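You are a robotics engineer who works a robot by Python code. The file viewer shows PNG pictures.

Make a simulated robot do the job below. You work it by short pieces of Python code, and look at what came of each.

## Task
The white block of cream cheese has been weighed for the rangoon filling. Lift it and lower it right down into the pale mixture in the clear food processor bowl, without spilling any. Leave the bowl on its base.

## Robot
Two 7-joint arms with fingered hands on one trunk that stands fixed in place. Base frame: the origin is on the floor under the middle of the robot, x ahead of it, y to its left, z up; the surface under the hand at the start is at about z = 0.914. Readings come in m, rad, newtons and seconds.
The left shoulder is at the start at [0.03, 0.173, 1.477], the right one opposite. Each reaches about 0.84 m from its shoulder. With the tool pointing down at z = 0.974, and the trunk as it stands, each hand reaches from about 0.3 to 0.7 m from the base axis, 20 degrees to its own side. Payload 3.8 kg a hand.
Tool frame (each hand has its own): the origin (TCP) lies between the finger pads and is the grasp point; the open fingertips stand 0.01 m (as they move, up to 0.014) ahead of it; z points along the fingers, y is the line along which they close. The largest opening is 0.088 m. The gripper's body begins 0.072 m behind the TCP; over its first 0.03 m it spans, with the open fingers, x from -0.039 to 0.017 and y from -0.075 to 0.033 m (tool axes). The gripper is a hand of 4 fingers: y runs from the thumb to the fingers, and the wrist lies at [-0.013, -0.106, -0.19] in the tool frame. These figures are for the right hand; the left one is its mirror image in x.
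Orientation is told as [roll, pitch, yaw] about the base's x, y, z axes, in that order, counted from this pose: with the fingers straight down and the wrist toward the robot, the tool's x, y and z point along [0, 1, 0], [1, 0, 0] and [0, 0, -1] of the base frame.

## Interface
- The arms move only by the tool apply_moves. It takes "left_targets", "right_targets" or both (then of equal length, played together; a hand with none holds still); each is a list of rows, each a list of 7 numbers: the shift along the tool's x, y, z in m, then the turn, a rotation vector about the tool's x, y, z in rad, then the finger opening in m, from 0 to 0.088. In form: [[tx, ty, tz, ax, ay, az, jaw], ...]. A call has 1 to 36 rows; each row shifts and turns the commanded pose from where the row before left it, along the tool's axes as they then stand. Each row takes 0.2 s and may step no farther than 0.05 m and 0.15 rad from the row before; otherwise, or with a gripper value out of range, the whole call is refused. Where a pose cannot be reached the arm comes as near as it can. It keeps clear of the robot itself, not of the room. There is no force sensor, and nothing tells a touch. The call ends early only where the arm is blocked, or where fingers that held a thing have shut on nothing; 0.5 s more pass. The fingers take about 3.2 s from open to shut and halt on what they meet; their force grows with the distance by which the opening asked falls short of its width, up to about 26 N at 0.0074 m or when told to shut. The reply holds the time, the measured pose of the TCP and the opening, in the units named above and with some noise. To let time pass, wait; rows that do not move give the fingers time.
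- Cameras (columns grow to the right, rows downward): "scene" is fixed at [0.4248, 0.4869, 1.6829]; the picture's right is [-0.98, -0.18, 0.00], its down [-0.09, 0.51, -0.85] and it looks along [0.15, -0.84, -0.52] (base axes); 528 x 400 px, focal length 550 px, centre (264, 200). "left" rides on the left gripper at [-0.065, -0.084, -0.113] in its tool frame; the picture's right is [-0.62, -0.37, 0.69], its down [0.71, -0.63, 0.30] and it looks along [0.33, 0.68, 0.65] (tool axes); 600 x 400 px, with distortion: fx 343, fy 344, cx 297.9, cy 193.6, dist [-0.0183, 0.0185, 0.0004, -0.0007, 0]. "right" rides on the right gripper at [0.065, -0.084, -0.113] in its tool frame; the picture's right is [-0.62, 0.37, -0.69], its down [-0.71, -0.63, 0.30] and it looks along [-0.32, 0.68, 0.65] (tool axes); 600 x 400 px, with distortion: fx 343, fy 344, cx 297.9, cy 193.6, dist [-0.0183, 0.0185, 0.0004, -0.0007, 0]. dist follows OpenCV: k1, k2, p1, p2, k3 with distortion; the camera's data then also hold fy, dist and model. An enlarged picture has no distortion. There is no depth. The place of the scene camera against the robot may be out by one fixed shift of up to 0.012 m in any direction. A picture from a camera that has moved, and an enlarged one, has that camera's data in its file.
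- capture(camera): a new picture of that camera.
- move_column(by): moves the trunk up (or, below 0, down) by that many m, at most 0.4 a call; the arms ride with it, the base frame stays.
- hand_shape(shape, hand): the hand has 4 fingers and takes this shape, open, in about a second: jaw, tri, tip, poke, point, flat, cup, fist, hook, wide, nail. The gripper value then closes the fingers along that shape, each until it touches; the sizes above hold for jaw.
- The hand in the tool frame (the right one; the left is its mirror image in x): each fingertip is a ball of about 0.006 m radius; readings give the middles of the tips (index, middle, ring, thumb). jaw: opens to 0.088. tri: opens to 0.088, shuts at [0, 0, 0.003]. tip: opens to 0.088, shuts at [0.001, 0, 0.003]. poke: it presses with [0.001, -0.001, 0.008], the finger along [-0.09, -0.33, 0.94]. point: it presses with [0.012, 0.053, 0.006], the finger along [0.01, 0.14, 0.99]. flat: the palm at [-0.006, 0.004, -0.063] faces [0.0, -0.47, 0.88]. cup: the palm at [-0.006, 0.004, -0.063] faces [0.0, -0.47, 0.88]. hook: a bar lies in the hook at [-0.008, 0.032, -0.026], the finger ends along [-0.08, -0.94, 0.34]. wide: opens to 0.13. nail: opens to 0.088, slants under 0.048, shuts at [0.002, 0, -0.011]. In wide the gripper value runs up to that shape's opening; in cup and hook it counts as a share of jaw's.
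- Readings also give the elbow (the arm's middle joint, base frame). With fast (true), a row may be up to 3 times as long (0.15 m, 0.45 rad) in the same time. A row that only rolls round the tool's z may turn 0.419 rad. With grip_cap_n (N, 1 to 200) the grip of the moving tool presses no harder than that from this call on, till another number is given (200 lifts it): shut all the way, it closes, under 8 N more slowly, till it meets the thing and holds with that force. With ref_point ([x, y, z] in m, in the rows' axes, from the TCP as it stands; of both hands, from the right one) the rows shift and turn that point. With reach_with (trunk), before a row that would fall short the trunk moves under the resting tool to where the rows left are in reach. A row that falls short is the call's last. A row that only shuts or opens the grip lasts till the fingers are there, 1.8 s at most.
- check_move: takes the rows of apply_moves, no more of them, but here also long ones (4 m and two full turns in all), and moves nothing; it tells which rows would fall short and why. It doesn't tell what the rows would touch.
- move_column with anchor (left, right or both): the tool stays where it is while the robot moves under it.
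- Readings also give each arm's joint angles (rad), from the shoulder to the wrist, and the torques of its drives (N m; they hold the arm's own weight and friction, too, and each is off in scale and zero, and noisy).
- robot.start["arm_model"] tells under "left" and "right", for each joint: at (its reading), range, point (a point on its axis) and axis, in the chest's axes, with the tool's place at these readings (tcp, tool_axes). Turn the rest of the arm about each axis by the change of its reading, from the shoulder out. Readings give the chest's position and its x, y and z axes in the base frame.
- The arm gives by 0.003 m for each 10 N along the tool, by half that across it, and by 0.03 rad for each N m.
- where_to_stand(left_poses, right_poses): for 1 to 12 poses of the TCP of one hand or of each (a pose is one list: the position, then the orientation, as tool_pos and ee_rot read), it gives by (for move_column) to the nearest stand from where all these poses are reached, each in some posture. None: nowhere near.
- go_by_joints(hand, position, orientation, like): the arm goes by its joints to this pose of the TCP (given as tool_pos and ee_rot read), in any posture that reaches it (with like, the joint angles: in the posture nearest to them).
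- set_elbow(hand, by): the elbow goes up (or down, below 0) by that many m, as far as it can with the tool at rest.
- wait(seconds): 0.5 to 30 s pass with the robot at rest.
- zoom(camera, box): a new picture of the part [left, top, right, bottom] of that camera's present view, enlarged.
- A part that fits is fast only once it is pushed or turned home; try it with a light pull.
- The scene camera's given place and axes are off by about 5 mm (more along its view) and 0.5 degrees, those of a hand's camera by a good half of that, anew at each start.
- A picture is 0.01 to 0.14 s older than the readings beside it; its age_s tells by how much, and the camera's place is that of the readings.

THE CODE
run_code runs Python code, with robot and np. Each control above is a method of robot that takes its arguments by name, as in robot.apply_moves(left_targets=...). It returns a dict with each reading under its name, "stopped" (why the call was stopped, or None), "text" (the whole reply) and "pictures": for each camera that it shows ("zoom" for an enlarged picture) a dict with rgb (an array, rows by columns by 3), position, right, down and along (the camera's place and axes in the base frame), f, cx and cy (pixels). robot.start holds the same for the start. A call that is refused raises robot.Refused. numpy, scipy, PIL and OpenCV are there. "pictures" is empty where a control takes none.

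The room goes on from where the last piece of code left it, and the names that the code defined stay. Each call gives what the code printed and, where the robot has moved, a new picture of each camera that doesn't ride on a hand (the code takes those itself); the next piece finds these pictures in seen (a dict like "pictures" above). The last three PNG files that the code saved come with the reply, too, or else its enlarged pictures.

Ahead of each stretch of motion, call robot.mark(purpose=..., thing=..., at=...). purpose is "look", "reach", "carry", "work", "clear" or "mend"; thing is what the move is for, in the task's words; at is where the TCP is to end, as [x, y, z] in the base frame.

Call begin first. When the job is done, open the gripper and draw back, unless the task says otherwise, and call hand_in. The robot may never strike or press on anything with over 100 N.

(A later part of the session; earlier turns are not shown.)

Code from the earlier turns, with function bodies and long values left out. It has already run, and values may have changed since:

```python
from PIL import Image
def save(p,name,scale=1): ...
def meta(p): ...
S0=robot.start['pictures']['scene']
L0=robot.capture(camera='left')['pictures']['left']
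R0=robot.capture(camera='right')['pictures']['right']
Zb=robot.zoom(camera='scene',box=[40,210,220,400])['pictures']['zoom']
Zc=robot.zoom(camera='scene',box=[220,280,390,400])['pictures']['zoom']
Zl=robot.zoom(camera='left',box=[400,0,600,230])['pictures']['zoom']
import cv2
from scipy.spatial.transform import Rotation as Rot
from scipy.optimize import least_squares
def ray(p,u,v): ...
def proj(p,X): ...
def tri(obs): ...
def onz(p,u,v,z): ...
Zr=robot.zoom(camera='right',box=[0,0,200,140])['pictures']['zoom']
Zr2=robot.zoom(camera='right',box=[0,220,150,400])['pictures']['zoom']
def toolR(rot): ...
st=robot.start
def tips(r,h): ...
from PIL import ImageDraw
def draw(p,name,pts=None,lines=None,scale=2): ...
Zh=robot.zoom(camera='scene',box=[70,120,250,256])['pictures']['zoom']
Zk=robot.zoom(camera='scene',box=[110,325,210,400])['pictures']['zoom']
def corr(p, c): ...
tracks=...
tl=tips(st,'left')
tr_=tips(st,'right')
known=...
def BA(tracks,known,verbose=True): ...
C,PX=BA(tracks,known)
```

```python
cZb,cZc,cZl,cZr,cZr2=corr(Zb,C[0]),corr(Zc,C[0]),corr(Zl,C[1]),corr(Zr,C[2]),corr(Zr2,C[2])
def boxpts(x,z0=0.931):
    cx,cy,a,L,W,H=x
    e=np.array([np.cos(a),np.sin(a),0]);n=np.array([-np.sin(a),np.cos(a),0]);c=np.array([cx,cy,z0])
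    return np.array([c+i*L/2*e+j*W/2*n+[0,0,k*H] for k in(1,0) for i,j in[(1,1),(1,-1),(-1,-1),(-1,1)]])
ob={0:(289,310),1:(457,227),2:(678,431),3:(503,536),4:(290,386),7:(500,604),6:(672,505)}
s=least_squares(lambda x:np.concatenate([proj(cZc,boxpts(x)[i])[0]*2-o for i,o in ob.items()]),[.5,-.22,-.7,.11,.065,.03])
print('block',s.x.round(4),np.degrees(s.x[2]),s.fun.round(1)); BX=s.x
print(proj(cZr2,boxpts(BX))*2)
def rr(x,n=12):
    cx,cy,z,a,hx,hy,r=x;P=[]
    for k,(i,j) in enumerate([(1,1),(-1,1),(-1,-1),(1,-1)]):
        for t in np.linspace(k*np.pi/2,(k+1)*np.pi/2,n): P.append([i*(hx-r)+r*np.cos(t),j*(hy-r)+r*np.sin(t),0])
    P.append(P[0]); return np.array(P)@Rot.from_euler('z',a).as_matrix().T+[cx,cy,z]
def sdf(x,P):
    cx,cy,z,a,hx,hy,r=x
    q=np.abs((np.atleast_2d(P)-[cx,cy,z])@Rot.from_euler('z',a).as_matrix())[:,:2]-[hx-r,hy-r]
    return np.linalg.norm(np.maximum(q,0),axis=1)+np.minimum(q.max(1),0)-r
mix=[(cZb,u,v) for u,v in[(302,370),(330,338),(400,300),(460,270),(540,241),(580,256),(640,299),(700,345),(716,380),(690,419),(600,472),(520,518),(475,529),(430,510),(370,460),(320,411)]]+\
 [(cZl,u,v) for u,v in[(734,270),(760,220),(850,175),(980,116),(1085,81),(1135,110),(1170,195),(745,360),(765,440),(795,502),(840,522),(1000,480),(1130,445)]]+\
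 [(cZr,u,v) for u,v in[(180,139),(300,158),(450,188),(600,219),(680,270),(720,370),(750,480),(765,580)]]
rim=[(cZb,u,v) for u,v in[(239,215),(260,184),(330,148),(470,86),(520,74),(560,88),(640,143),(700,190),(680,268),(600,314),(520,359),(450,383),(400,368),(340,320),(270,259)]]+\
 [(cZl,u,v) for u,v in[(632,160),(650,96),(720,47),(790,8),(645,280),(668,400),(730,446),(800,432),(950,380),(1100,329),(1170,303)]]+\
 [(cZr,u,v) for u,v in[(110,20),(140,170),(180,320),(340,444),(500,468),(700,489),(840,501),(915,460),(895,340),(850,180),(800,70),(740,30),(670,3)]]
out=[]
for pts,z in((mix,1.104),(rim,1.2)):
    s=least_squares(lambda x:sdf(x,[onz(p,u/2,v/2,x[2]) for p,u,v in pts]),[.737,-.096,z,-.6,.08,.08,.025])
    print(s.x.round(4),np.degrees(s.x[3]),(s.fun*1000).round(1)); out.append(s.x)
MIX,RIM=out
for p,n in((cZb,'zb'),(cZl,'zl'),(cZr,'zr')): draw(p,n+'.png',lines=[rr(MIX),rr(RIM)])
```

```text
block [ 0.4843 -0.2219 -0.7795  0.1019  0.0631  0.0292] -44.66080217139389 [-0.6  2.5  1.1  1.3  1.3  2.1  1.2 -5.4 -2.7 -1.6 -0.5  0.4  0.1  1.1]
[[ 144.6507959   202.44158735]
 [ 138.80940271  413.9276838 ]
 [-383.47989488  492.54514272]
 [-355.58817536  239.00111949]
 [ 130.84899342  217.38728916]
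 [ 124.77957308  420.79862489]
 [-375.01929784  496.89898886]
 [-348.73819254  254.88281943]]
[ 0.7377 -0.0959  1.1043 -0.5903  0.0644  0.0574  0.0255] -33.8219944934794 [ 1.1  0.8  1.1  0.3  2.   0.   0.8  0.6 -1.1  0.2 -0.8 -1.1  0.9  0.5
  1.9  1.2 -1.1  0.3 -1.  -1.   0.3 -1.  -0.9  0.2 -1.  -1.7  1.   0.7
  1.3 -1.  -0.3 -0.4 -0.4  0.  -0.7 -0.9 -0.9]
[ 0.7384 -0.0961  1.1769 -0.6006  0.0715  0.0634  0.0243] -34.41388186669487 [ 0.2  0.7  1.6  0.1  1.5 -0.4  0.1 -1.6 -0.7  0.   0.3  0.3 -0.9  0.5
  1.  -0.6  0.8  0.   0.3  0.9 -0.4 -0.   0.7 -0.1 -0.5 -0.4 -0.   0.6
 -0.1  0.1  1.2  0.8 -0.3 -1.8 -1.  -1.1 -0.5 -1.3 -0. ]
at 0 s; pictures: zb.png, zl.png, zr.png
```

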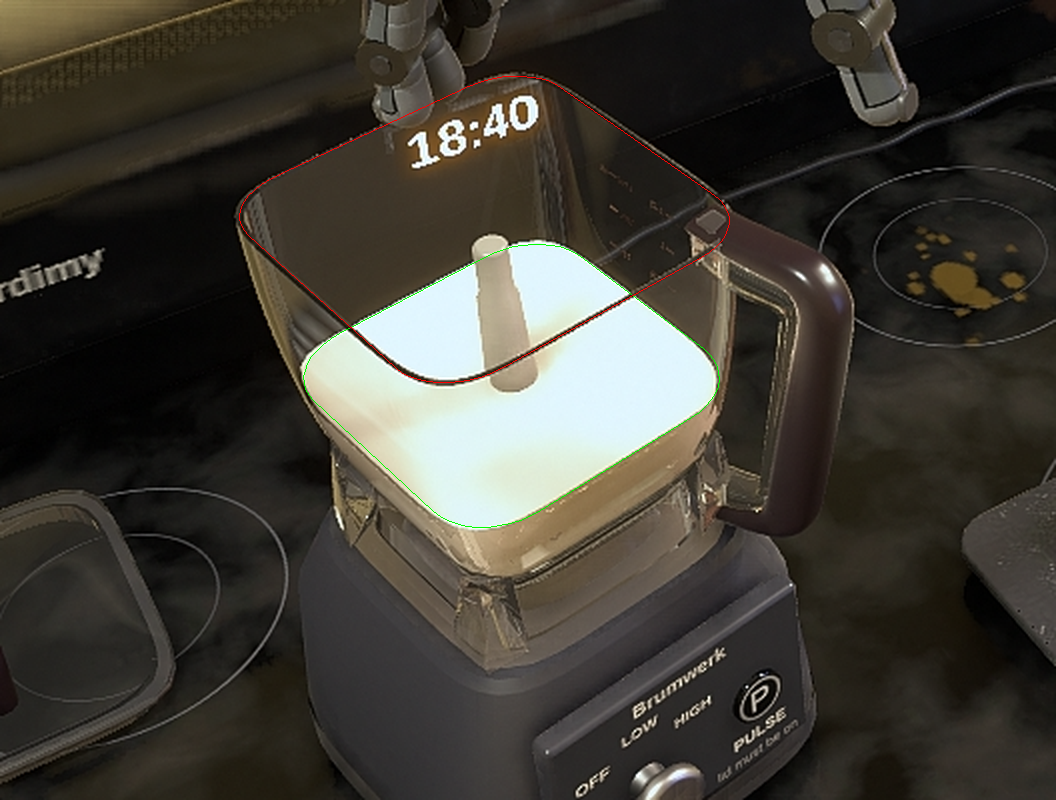

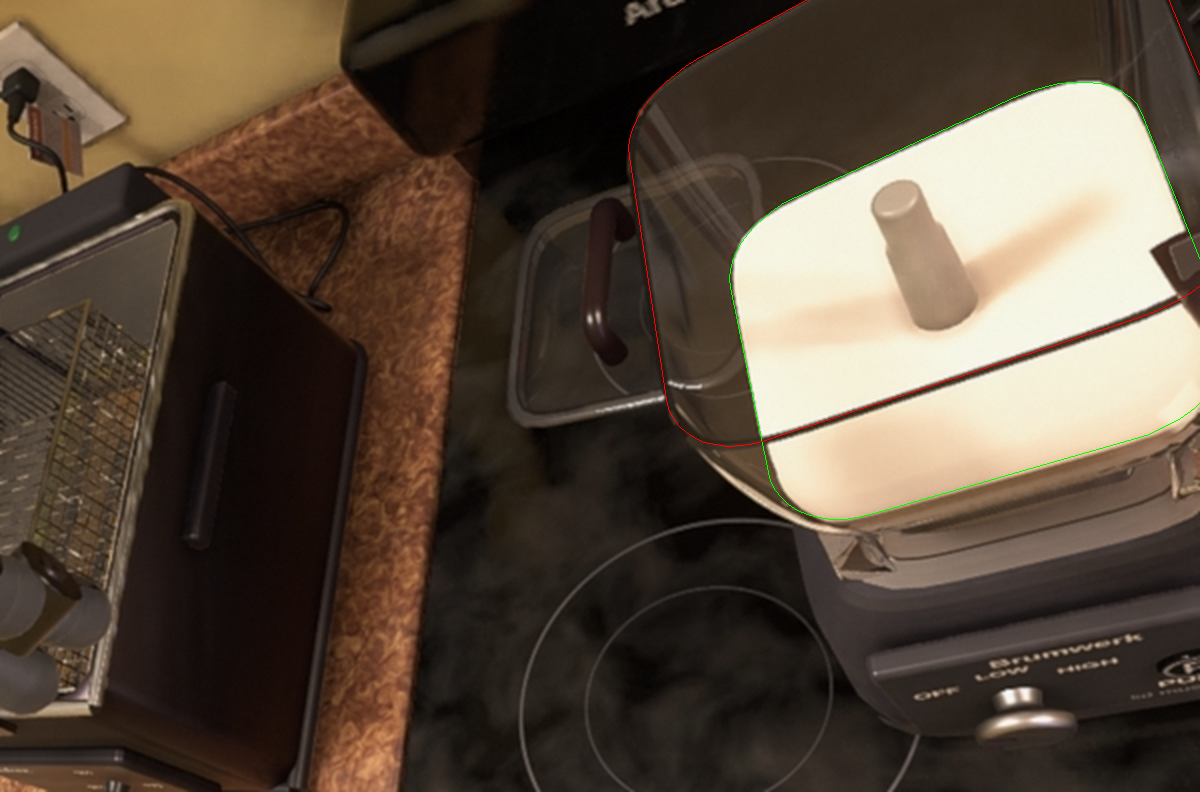

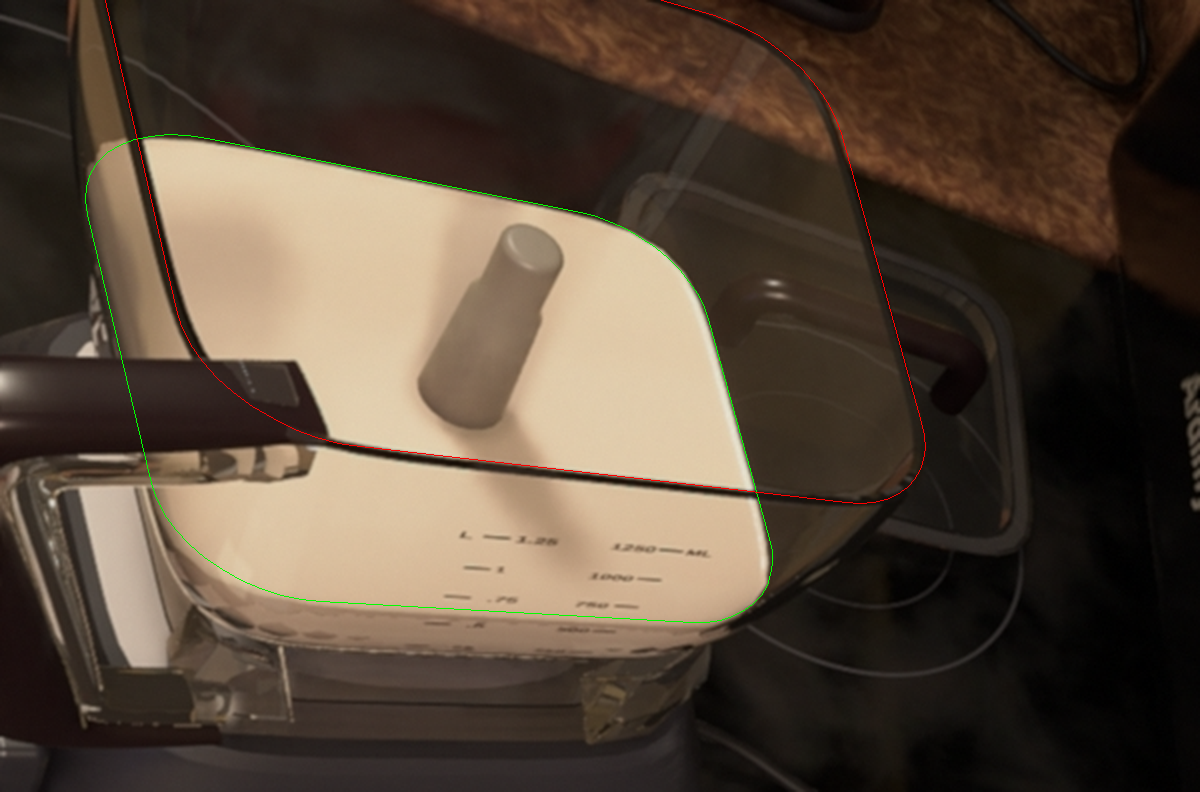

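```python
up=np.array([0,0,1.])
def unit(a): return np.array([np.cos(a),np.sin(a),0])
def Rfrom(d,t,th):
    x=-d*np.cos(th)-t*np.sin(th); z=d*np.sin(th)-t*np.cos(th); return np.array([x,np.cross(z,x),z]).T
def eul(R): return Rot.from_matrix(R@np.array([[0,1,0],[1,0,0],[0,0,-1.]])).as_euler('xyz')
def rows(cur,poses):
    p,R=cur;out=[]
    for q,Q,g in poses:
        out.append([*map(float,R.T@(q-p)),*map(float,Rot.from_matrix(R.T@Q).as_rotvec()),float(g)]);p,R=q,Q
    return out
th=np.radians(60)
e=unit(BX[2]); n=unit(BX[2]+np.pi/2); U=unit(np.radians(-34.1)); V=unit(np.radians(55.9))
Bc=np.array([BX[0],BX[1],0.931+BX[5]/2]); SP=np.array([0.7377,-0.096,0])
Rg=Rfrom(e,up,th); Pg=Bc-0.030*e; Pg[2]=0.9475
Rp=Rfrom(-up,-V,th); Pp=SP+0.031*V+up*1.15
print(Rg.round(3),eul(Rg),Pg); print(Rp.round(3),eul(Rp),Pp)
cur=(np.array(st['right_tool_pos']),toolR([0,0,0]))
Ppre=Pg-0.05*Rg[:,2]+0.025*up
seq=[(Ppre,Rg,.088),(Pg,Rg,.088),(Pg+0.05*up,Rg,.088),(np.array([.55,-.17,1.29]),Rp,.088),(Pp+.14*up,Rp,.088),(Pp-0.01*up,Rp,.088)]
print(robot.check_move(right_targets=rows(cur,seq))['text'])
print(robot.where_to_stand(right_poses=[[*map(float,p),*map(float,eul(R))] for p,R,g in seq])['text'])
print('handle tab',tri([(cZb,711/2,219/2),(cZr,268/2,382/2)]))
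cS0=corr(S0,C[0])
print('stove edge',[((onz(cZc,u/2,v/2,.914)-Bc)@e).round(3) for u,v in[(1056,480),(560,790)]])
```

```text
[[-0.356  0.703  0.616]
 [ 0.351  0.711 -0.609]
 [-0.866 -0.    -0.5  ]] [-1.04719755  0.          0.79131828] [ 0.46296107 -0.20081652  0.9475    ]
[[ 0.486  0.828  0.28 ]
 [ 0.717 -0.561  0.414]
 [ 0.5    0.    -0.866]] [ 0.52359878  0.         -0.59515727] [ 0.75507981 -0.07033013  1.15      ]
every row is in reach
right fingertips at the last pose, as now bent (base frame): [[0.797, -0.093, 1.141], [0.791, -0.103, 1.133], [0.784, -0.114, 1.129], [0.712, -0.041, 1.14]]
by: -0.1
handle tab (array([ 0.6591, -0.1059,  1.1791]), [0.0005, 0.0005])
stove edge [np.float64(-0.097), np.float64(-0.099)]
at 0 s; pictures: scene
```

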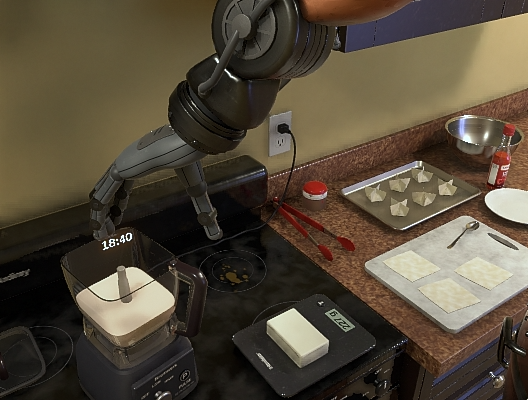

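```python
AM=st['arm_model']['right']
def fk(q,chest=np.array([0,0,1.4766])):
    R=np.eye(3);t=np.zeros(3);J=[]
    for qi,a0,p,ax in zip(q,AM['at'],AM['point'],AM['axis']):
        p=np.array(p);J.append(R@p+t+chest)
        Ri=Rot.from_rotvec(np.array(ax)*(qi-a0)).as_matrix(); t=t+R@(p-Ri@p); R=R@Ri
    return R@np.array(AM['tcp'])+t+chest,R@np.array(AM['tool_axes']).T,np.array(J)
rng=np.array(AM['range'])
def ik(p,R,q0,chest=np.array([0,0,1.4766])):
    def r(q):
        a,B,J=fk(q,chest);return np.r_[(a-p)*100,Rot.from_matrix(B@R.T).as_rotvec()*30,0.1*(q-q0)]
    s=least_squares(r,q0,bounds=(rng[:,0],rng[:,1]));return s.x,np.linalg.norm(s.fun[:6])
P=np.array(AM['point']);print(np.linalg.norm(P[3]-P[1]),np.linalg.norm(P[5]-P[3]))
for dz in(0,-.1):
    q=np.array(AM['at']);ch=np.array([0,0,1.4766+dz])
    for p,R,g in seq:
        q,er=ik(p,R,q,ch);J=fk(q,ch)[2];print(dz,q.round(2),round(er,3),'elbow',J[3].round(2),'wrist',J[5].round(2),np.linalg.norm(J[5]-J[1]).round(3))
for p,R,g in seq: print(robot.where_to_stand(right_poses=[[*map(float,p),*map(float,eul(R))]])['text'])
Zs=robot.zoom(camera='scene',box=[300,280,528,400])['pictures']['zoom'];save(Zs,'zs.png',2)
Zw=robot.zoom(camera='scene',box=[100,0,380,210])['pictures']['zoom'];save(Zw,'zw.png',2)
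Zm=robot.zoom(camera='scene',box=[70,270,190,375])['pictures']['zoom'];save(Zm,'zm.png',2)
```

```text
0.32436528790855534 0.2996855685547771
0 [-0.02  1.76 -0.3   1.84  0.15 -1.6  -1.23] 0.001 elbow [ 0.34 -0.14  1.39] wrist [ 0.25 -0.13  1.1 ] 0.433
0 [ 0.07  1.86 -0.37  1.56  0.09 -1.45 -1.2 ] 0.0 elbow [ 0.33 -0.16  1.35] wrist [ 0.28 -0.17  1.05] 0.49
0 [ 0.01  1.72 -0.36  1.77  0.09 -1.5  -1.2 ] 0.0 elbow [ 0.34 -0.16  1.4 ] wrist [ 0.28 -0.17  1.1 ] 0.448
0 [ 0.42  0.68  0.4   2.08  0.64 -0.58 -0.31] 0.001 elbow [ 0.24 -0.33  1.67] wrist [ 0.4  -0.2   1.45] 0.375
0 [ 0.18  1.3   0.68  0.95  1.38 -0.67 -1.39] 0.003 elbow [ 0.35 -0.23  1.52] wrist [ 0.61 -0.1   1.45] 0.584
0 [ 0.17  1.64  0.6   0.65  1.25 -0.48 -1.34] 0.0 elbow [ 0.35 -0.19  1.42] wrist [ 0.61 -0.1   1.3 ] 0.61
-0.1 [-0.18  1.5  -0.33  2.18  0.21 -1.63 -1.16] 0.002 elbow [ 0.35 -0.12  1.38] wrist [ 0.25 -0.13  1.1 ] 0.351
-0.1 [-0.09  1.6  -0.4   1.95  0.13 -1.53 -1.13] 0.0 elbow [ 0.35 -0.14  1.34] wrist [ 0.28 -0.17  1.05] 0.407
-0.1 [-0.15  1.46 -0.4   2.11  0.12 -1.53 -1.13] 0.0 elbow [ 0.35 -0.14  1.39] wrist [ 0.28 -0.17  1.1 ] 0.368
-0.1 [-0.06  0.4  -0.07  2.06  0.99 -0.27 -0.44] 0.001 elbow [ 0.19 -0.26  1.65] wrist [ 0.4  -0.2   1.45] 0.381
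-0.1 [ 0.04  1.11  0.49  0.92  1.79 -0.68 -1.59] 0.004 elbow [ 0.33 -0.21  1.49] wrist [ 0.61 -0.1   1.45] 0.588
-0.1 [ 0.07  1.33  0.34  0.91  1.54 -0.47 -1.28] 0.001 elbow [ 0.35 -0.2   1.42] wrist [ 0.61 -0.1   1.3 ] 0.589
by: 0.0
by: 0.0
by: 0.0
by: 0.0
by: 0.0
by: -0.1
at 0 s; pictures: scene, zs.png, zw.png, zm.png
```

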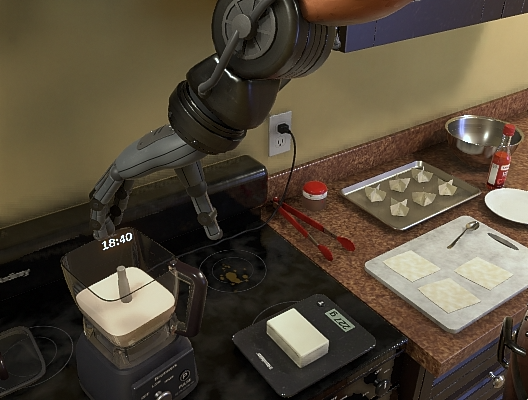

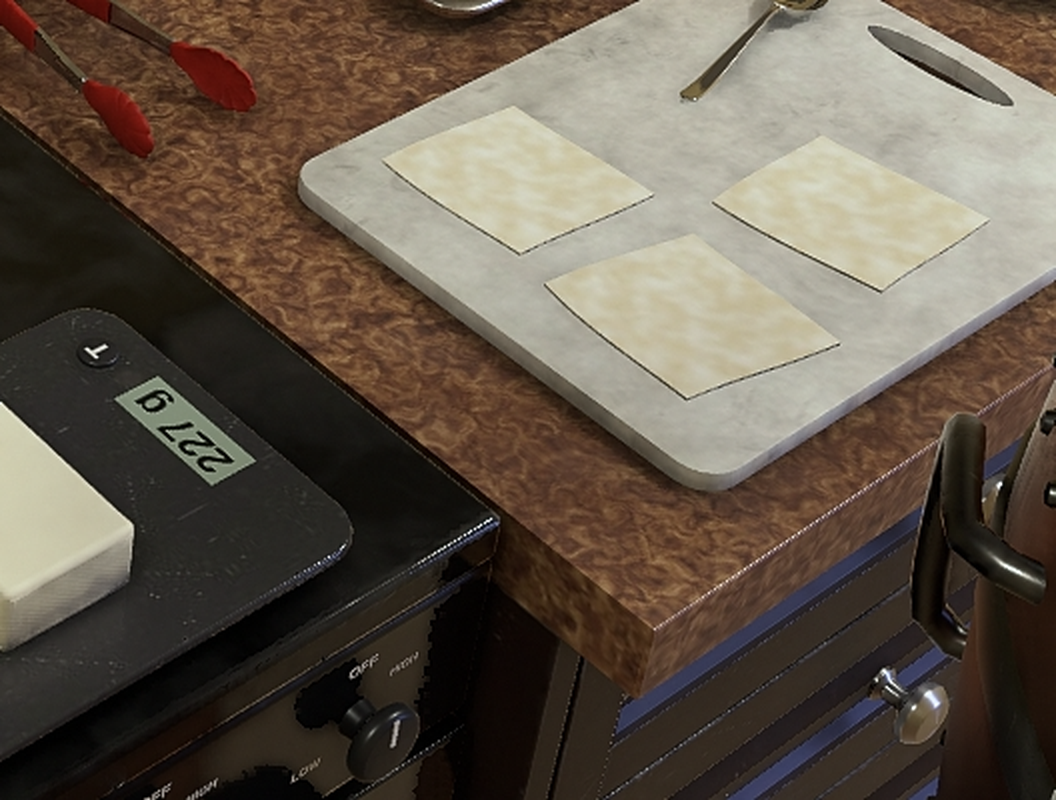

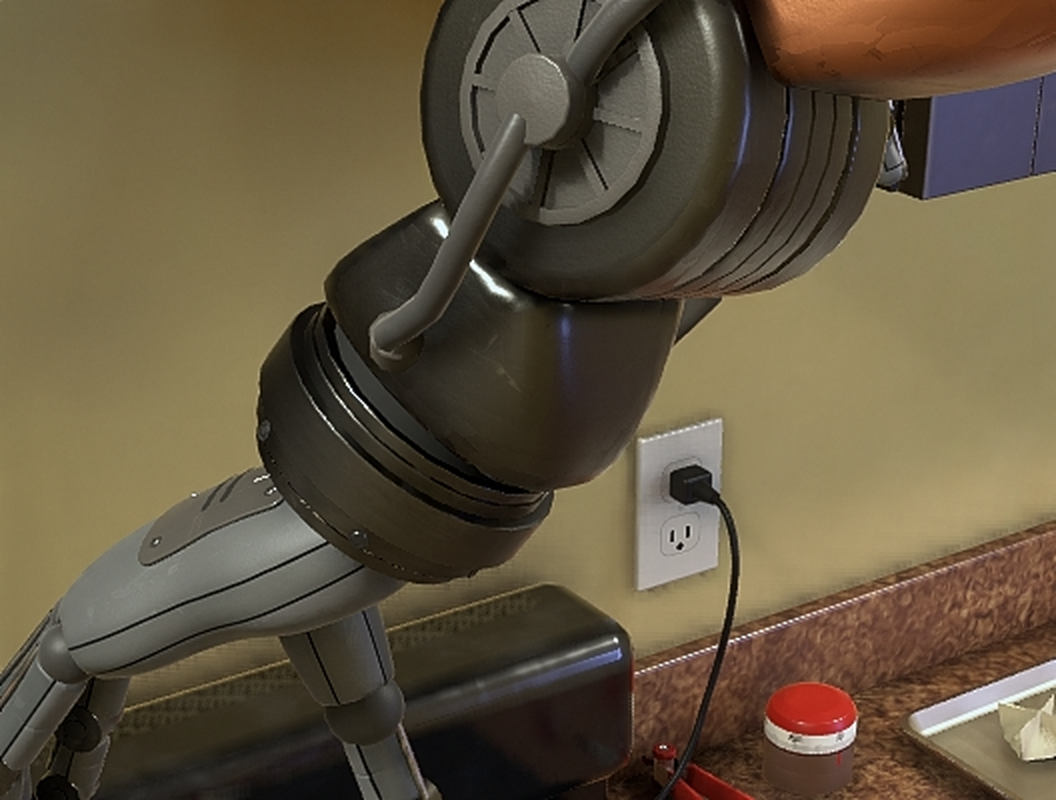

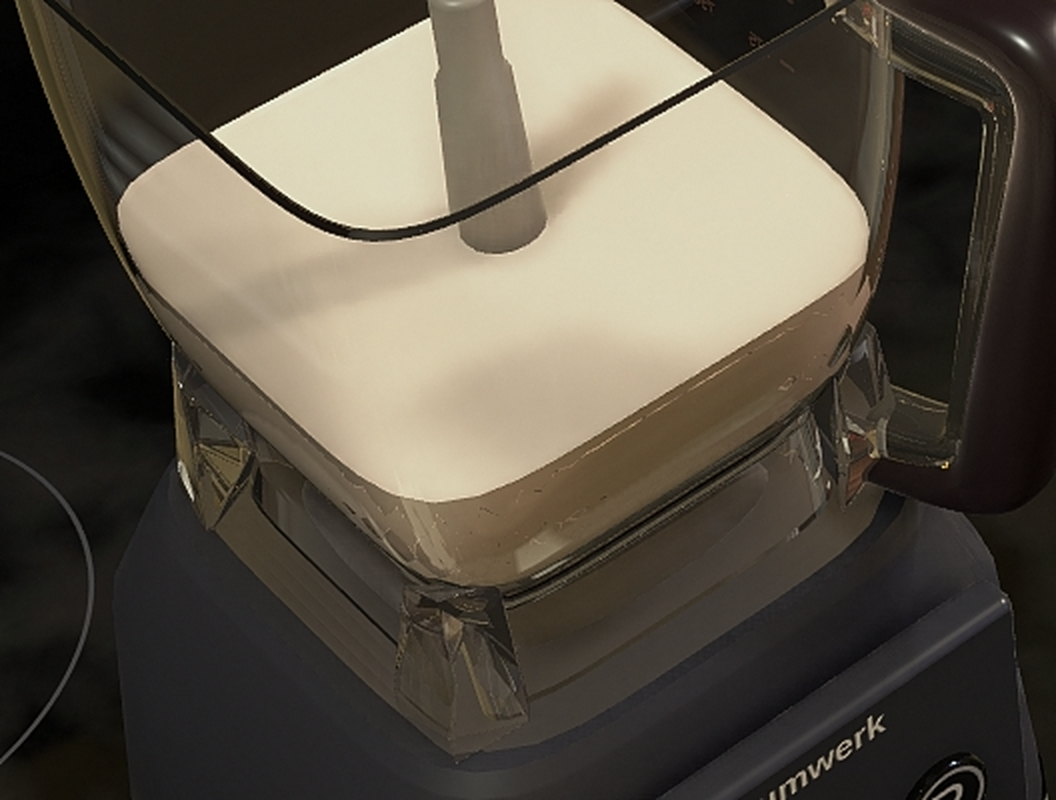

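```python
def slerp(A,B,s): return A@Rot.from_rotvec(s*Rot.from_matrix(A.T@B).as_rotvec()).as_matrix()
def ease(N): return (1-np.cos(np.pi*np.arange(1,N+1)/N))/2
def line(a,p,R,g,N): return [(a[0]+s*(p-a[0]),slerp(a[1],R,s),g) for s in ease(N)]
def go(poses,**k):
    global cur,last
    last=robot.apply_moves(right_targets=rows(cur,poses),**k)
    cur=(poses[-1][0].copy(),poses[-1][1].copy())
    print('stopped',last['stopped'],'| cmd',cur[0].round(4),eul(cur[1]).round(3))
    for k in('clock','right_tool_pos','right_ee_rot','right_grip_width','right_fingertips','right_joint angles','right_joint torques','right_elbow','chest position','left_tool_pos'): print(' ',k,last.get(k))
    return last
Ppre=Pg+0.05*up
path=line(cur,Ppre,Rg,.088,18)
ck=robot.check_move(right_targets=rows(cur,path))['text'];print(ck)
if ck.startswith('every row'):
    robot.mark(purpose='reach',thing='white block of cream cheese',at=Pg.round(4).tolist())
    r1=go(path)
    R1=robot.capture(camera='right')['pictures']['right']
    Z1=robot.zoom(camera='scene',box=[230,265,400,394])['pictures']['zoom']
    def boxlines(P): return [P[[0,1,2,3,0,4,5,1,5,6,2,6,7,3,7,4]]]
    draw(corr(R1,C[2]),'r1.png',tips(r1,'right'),boxlines(boxpts(BX)))
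    draw(corr(Z1,C[0]),'z1.png',tips(r1,'right'),boxlines(boxpts(BX)))
```

```text
every row is in reach
right fingertips at the last pose, as now bent (base frame): [[0.495, -0.165, 0.993], [0.502, -0.17, 1.004], [0.505, -0.173, 1.018], [0.427, -0.237, 0.998]]
stopped None | cmd [ 0.463  -0.2008  0.9975] [-1.047  0.     0.791]
  clock 4.6
  right_tool_pos [0.4635, -0.2004, 0.9965]
  right_ee_rot [-1.043, 0.0, 0.79]
  right_grip_width 0.0878
  right_fingertips [[0.0053, 0.0492, 0.0018], [-0.0087, 0.0503, 0.0034], [-0.0225, 0.0504, -0.0011], [0.0003, -0.0508, 0.0006]]
  right_joint angles [-0.396, 1.941, -0.66, 1.775, 0.405, -1.381, -0.723]
  right_joint torques [-3.09, -12.08, -3.24, 1.68, 0.37, -0.8, 0.0]
  right_elbow [0.3085, -0.0387, 1.3743]
  chest position [0.0012, 0.0, 1.4762]
  left_tool_pos [0.5909, 0.0893, 1.382]
at 5 s; pictures: scene, r1.png, z1.png
```

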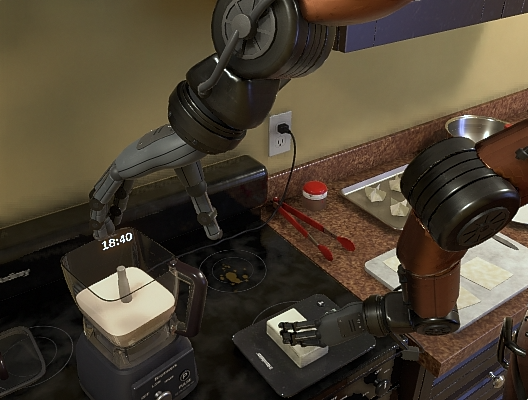

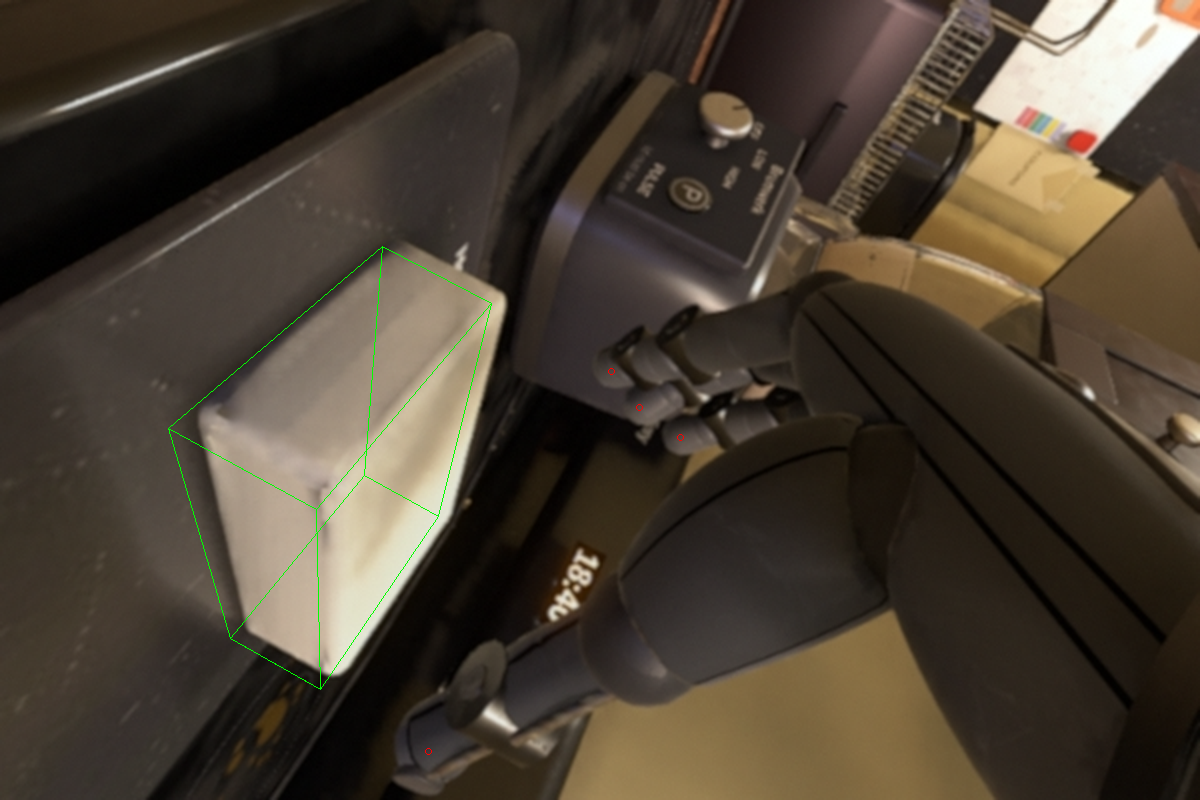

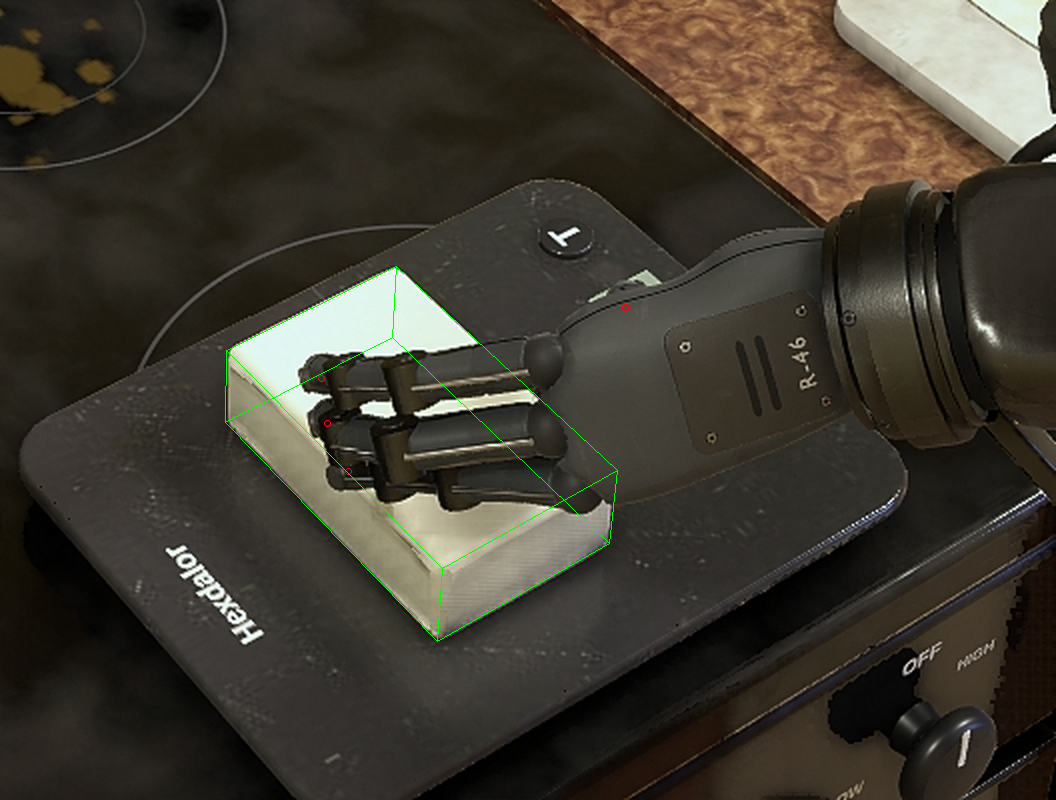

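```python
tracks['P'].append((2,R1,687,194)); tracks['B'].append((2,R1,776,170)); tracks['k'].append((2,R1,756,209))
t1=tips(r1,'right')
known+=[(0,Z1,343,473,t1[0]),(0,Z1,324,423,t1[1]),(0,Z1,317,378,t1[2])]
bobs=[(0,Zc,i,o) for i,o in ob.items()]+[(2,R1,i,o) for i,o in {6:(196,407),2:(322,485),3:(510,293),7:(402,240),5:(246,632),1:(338,680),0:(455,512)}.items()]
def BA2():
    names=list(tracks);X0=np.array([PX[k] for k in names])
    def res(x):
        C=x[:18].reshape(3,6);b=x[18:25];X=x[25:].reshape(-1,3);r=[]
        r+=list(C[0]/[.007,.007,.007,.008,.008,.01])
        for i in(1,2): r+=list(C[i]/[.004,.004,.004,.0025,.0025,.003])
        def add(c,p,u,v,P,s):
            q=corr(p,C[c]);d=np.linalg.norm(P-q['position']);r.extend((proj(q,P)[0]-[u/2,v/2])/p['f']*d/s)
        for k,P in zip(names,X):
            for c,p,u,v in tracks[k]: add(c,p,u,v,P,.0008)
        for c,p,u,v,P in known: add(c,p,u,v,P,.0015)
        B=boxpts(b[:6],b[6])
        for c,p,i,o in bobs: add(c,p,*o,B[i],.0008)
        return np.array(r)
    s=least_squares(res,np.r_[C.ravel(),BX,.931,X0.ravel()],x_scale=.01)
    print(s.cost,s.fun[18:].round(1));return s.x[:18].reshape(3,6),s.x[18:25],dict(zip(names,s.x[25:].reshape(-1,3)))
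C2,B2,PX2=BA2();print(C2.round(4),B2.round(4),np.degrees(B2[2]));print({k:v.round(4).tolist() for k,v in PX2.items()})
draw(corr(R1,C2[2]),'r1.png',t1,boxlines(boxpts(B2[:6],B2[6]))+[rr(MIX),rr(RIM)])
Z1b=robot.zoom(camera='right',box=[350,70,550,200])['pictures']['zoom']
draw(corr(Z1b,C2[2]),'z1b.png',None,[rr(MIX),rr(RIM)])
Z1c=robot.zoom(camera='scene',box=[340,270,528,400])['pictures']['zoom']
draw(corr(Z1c,C2[0]),'z1c.png',np.array([R1['position']]))
print(R1['position'])
```

```text
42.002752235564145 [ 0.8  0.9  0.  -0.3  0.5 -0.6 -0.9 -1.8 -0.2  1.5 -0.1  0.9 -0.2 -0.1
 -0.1  0.1  0.2  0.1  0.1 -0.1  0.2  0.1  0.1 -0.1  0.3  0.   0.1 -0.1
 -0.2 -0.  -0.   0.1 -0.6 -0.  -0.1  0.3  0.3  0.1 -0.2 -0.2  1.1 -0.3
 -0.8 -0.  -0.4  0.1  0.2 -0.1 -0.5  1.1 -0.4  1.4 -1.1  1.5  1.5 -2.
  1.3 -1.7 -1.1  0.3 -0.6  0.2  0.4  0.5  0.  -0.4 -0.1 -0.4 -0.7 -0.3
 -0.5 -0.5 -0.2 -0.3  0.6 -0.5  0.5 -0.4  0.5  0.5 -0.9  0.8  0.6 -0.9
  0.3 -0.3  0.5 -0.3 -0.1  0.9  0.2  0.7  0.3  1.3  0.5 -1.7 -0.9 -1.2
 -0.  -0.1 -0.1  0.4 -0.4  1.4  4.   1.6 -0.3 -0.5 -0.3 -1.5  0.1 -0.4
 -1.2  0.3 -1.9 -0.9]
[[-0.0047  0.0061 -0.0048  0.001   0.0108 -0.0043]
 [-0.0011  0.0012 -0.0033  0.0014  0.0027  0.0025]
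 [-0.0008 -0.0024  0.0004  0.0026 -0.001   0.0019]] [ 0.4833 -0.2174 -0.7833  0.1018  0.0625  0.0285  0.935 ] -44.877621705765165
{'sp_top': [0.7372, -0.0962, 1.1637], 'sp_base': [0.7375, -0.0963, 1.1048], 'dot': [0.6186, -0.4078, 0.9135], 'dot2': [0.6656, -0.3925, 0.9137], 'dot3': [0.6281, -0.3582, 0.9137], 'T': [0.4491, -0.3329, 0.9329], 'lcd1': [0.4395, -0.3076, 0.9298], 'lcd2': [0.4226, -0.325, 0.9298], 'O': [0.691, -0.0104, 0.9919], 'B': [0.6752, -0.0323, 1.0124], 'k': [0.6548, -0.0621, 1.0122], 'P': [0.6458, -0.0707, 0.9792]}
[ 0.3113 -0.1668  0.9971]
at 5 s; pictures: r1.png, z1b.png, z1c.png
```

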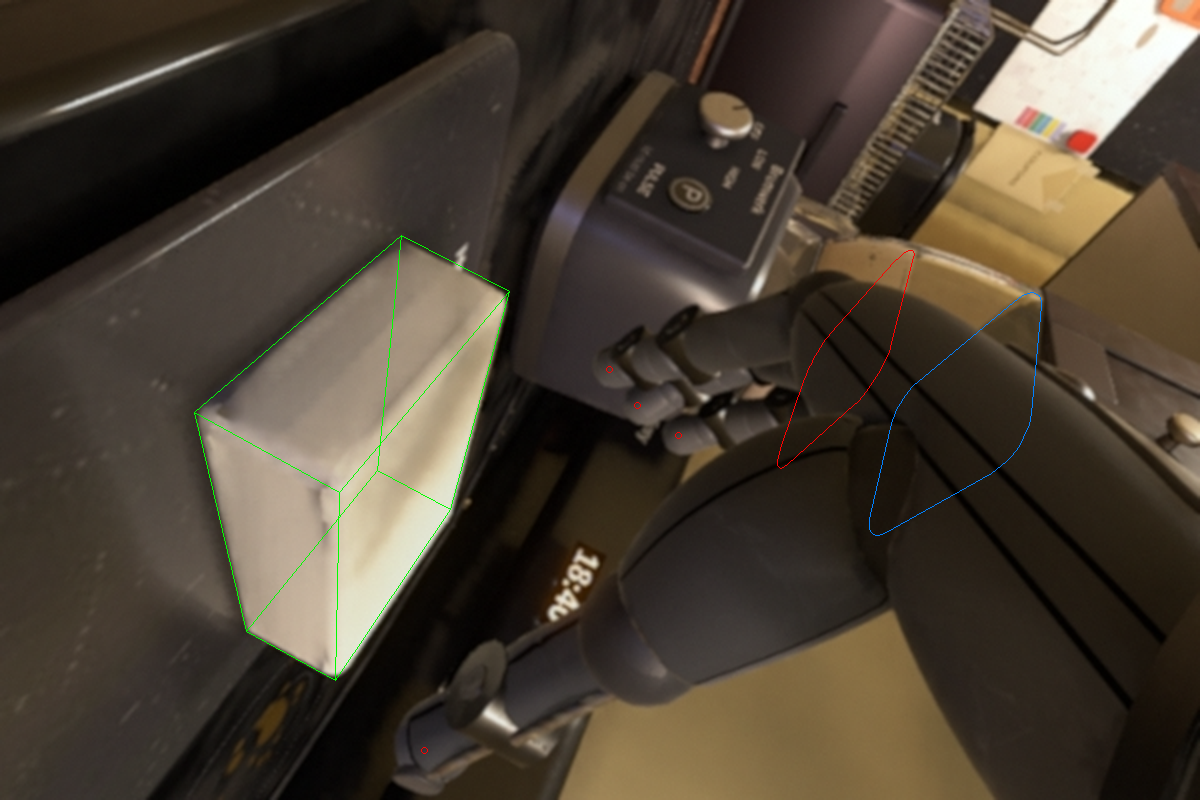

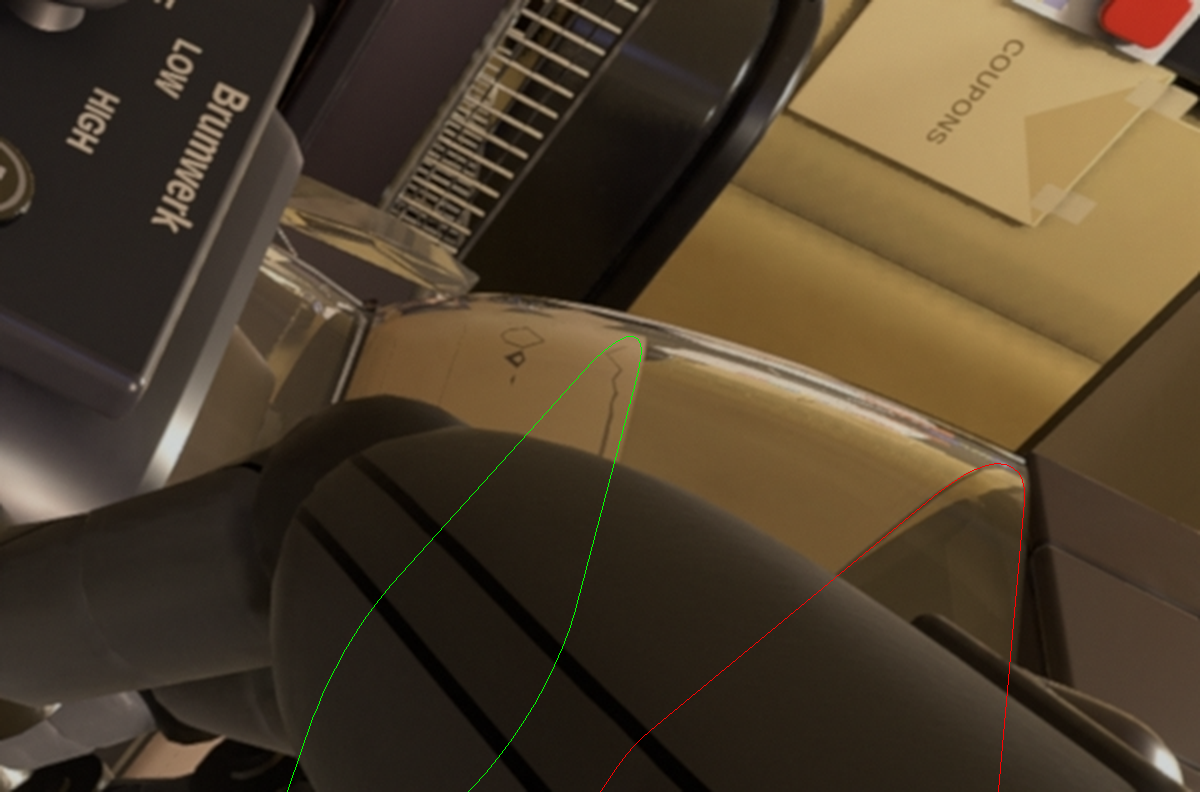

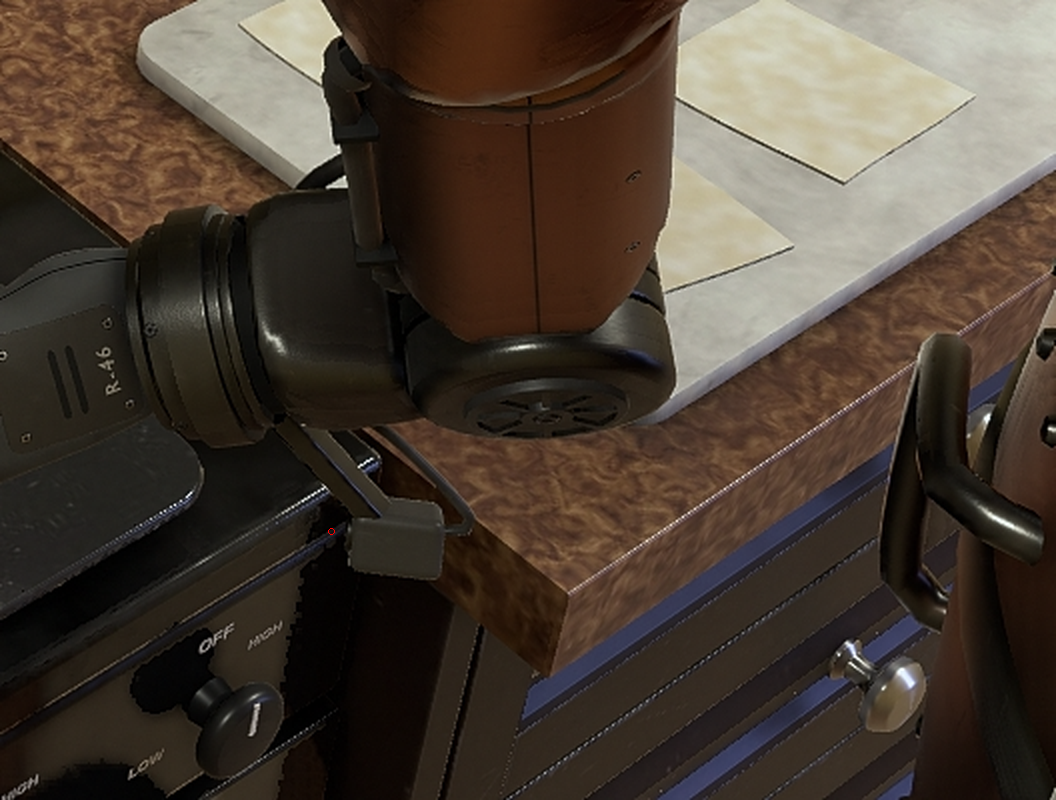

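```python
C=C2; e=unit(B2[2]); n=unit(B2[2]+np.pi/2)
Bc=np.array([B2[0],B2[1],B2[6]+B2[5]/2])
Rg=Rfrom(e,up,th); Pg=Bc-0.031*e; Pg[2]=0.951
robot.mark(purpose='reach',thing='white block of cream cheese',at=Pg.round(4).tolist())
path=line(cur,Pg,Rg,.088,6)
path=[(p,R,g) for (p,R,_),g in zip(path,[.088,.088,.085,.082,.079,.076])]+[(Pg,Rg,.052),(Pg,Rg,.052)]
r2=go(path,grip_cap_n=22)
R2=robot.capture(camera='right')['pictures']['right']
Z2=robot.zoom(camera='scene',box=[250,285,380,384])['pictures']['zoom']
BP=boxpts(B2[:6],B2[6])
draw(corr(R2,C[2]),'r2.png',tips(r2,'right'),boxlines(BP))
draw(corr(Z2,C[0]),'z2.png',tips(r2,'right'),boxlines(BP))
print(((tips(r2,'right')-Bc)@np.array([e,n,up]).T).round(4))
```

```text
stopped None | cmd [ 0.4614 -0.1955  0.951 ] [-1.047  0.     0.788]
  clock 7.1
  right_tool_pos [0.4597, -0.1952, 0.9518]
  right_ee_rot [-1.045, 0.0, 0.786]
  right_grip_width 0.0653
  right_fingertips [[0.0048, 0.0372, 0.0052], [-0.0093, 0.0376, 0.0025], [-0.0227, 0.0381, 0.0], [-0.001, -0.0352, 0.0032]]
  right_joint angles [-0.188, 1.967, -0.543, 1.588, 0.323, -1.403, -0.941]
  right_joint torques [-3.95, -11.54, -1.8, 1.12, 0.04, -0.69, -0.07]
  right_elbow [0.3115, -0.0885, 1.3479]
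  chest position [0.001, -0.0006, 1.4773]
  left_tool_pos [0.5909, 0.0891, 1.3818]
[[-0.0302  0.0362 -0.0042]
 [-0.0255  0.0366  0.0093]
 [-0.0209  0.0371  0.0222]
 [-0.0292 -0.0362  0.0018]]
at 7 s; pictures: scene, r2.png, z2.png
```

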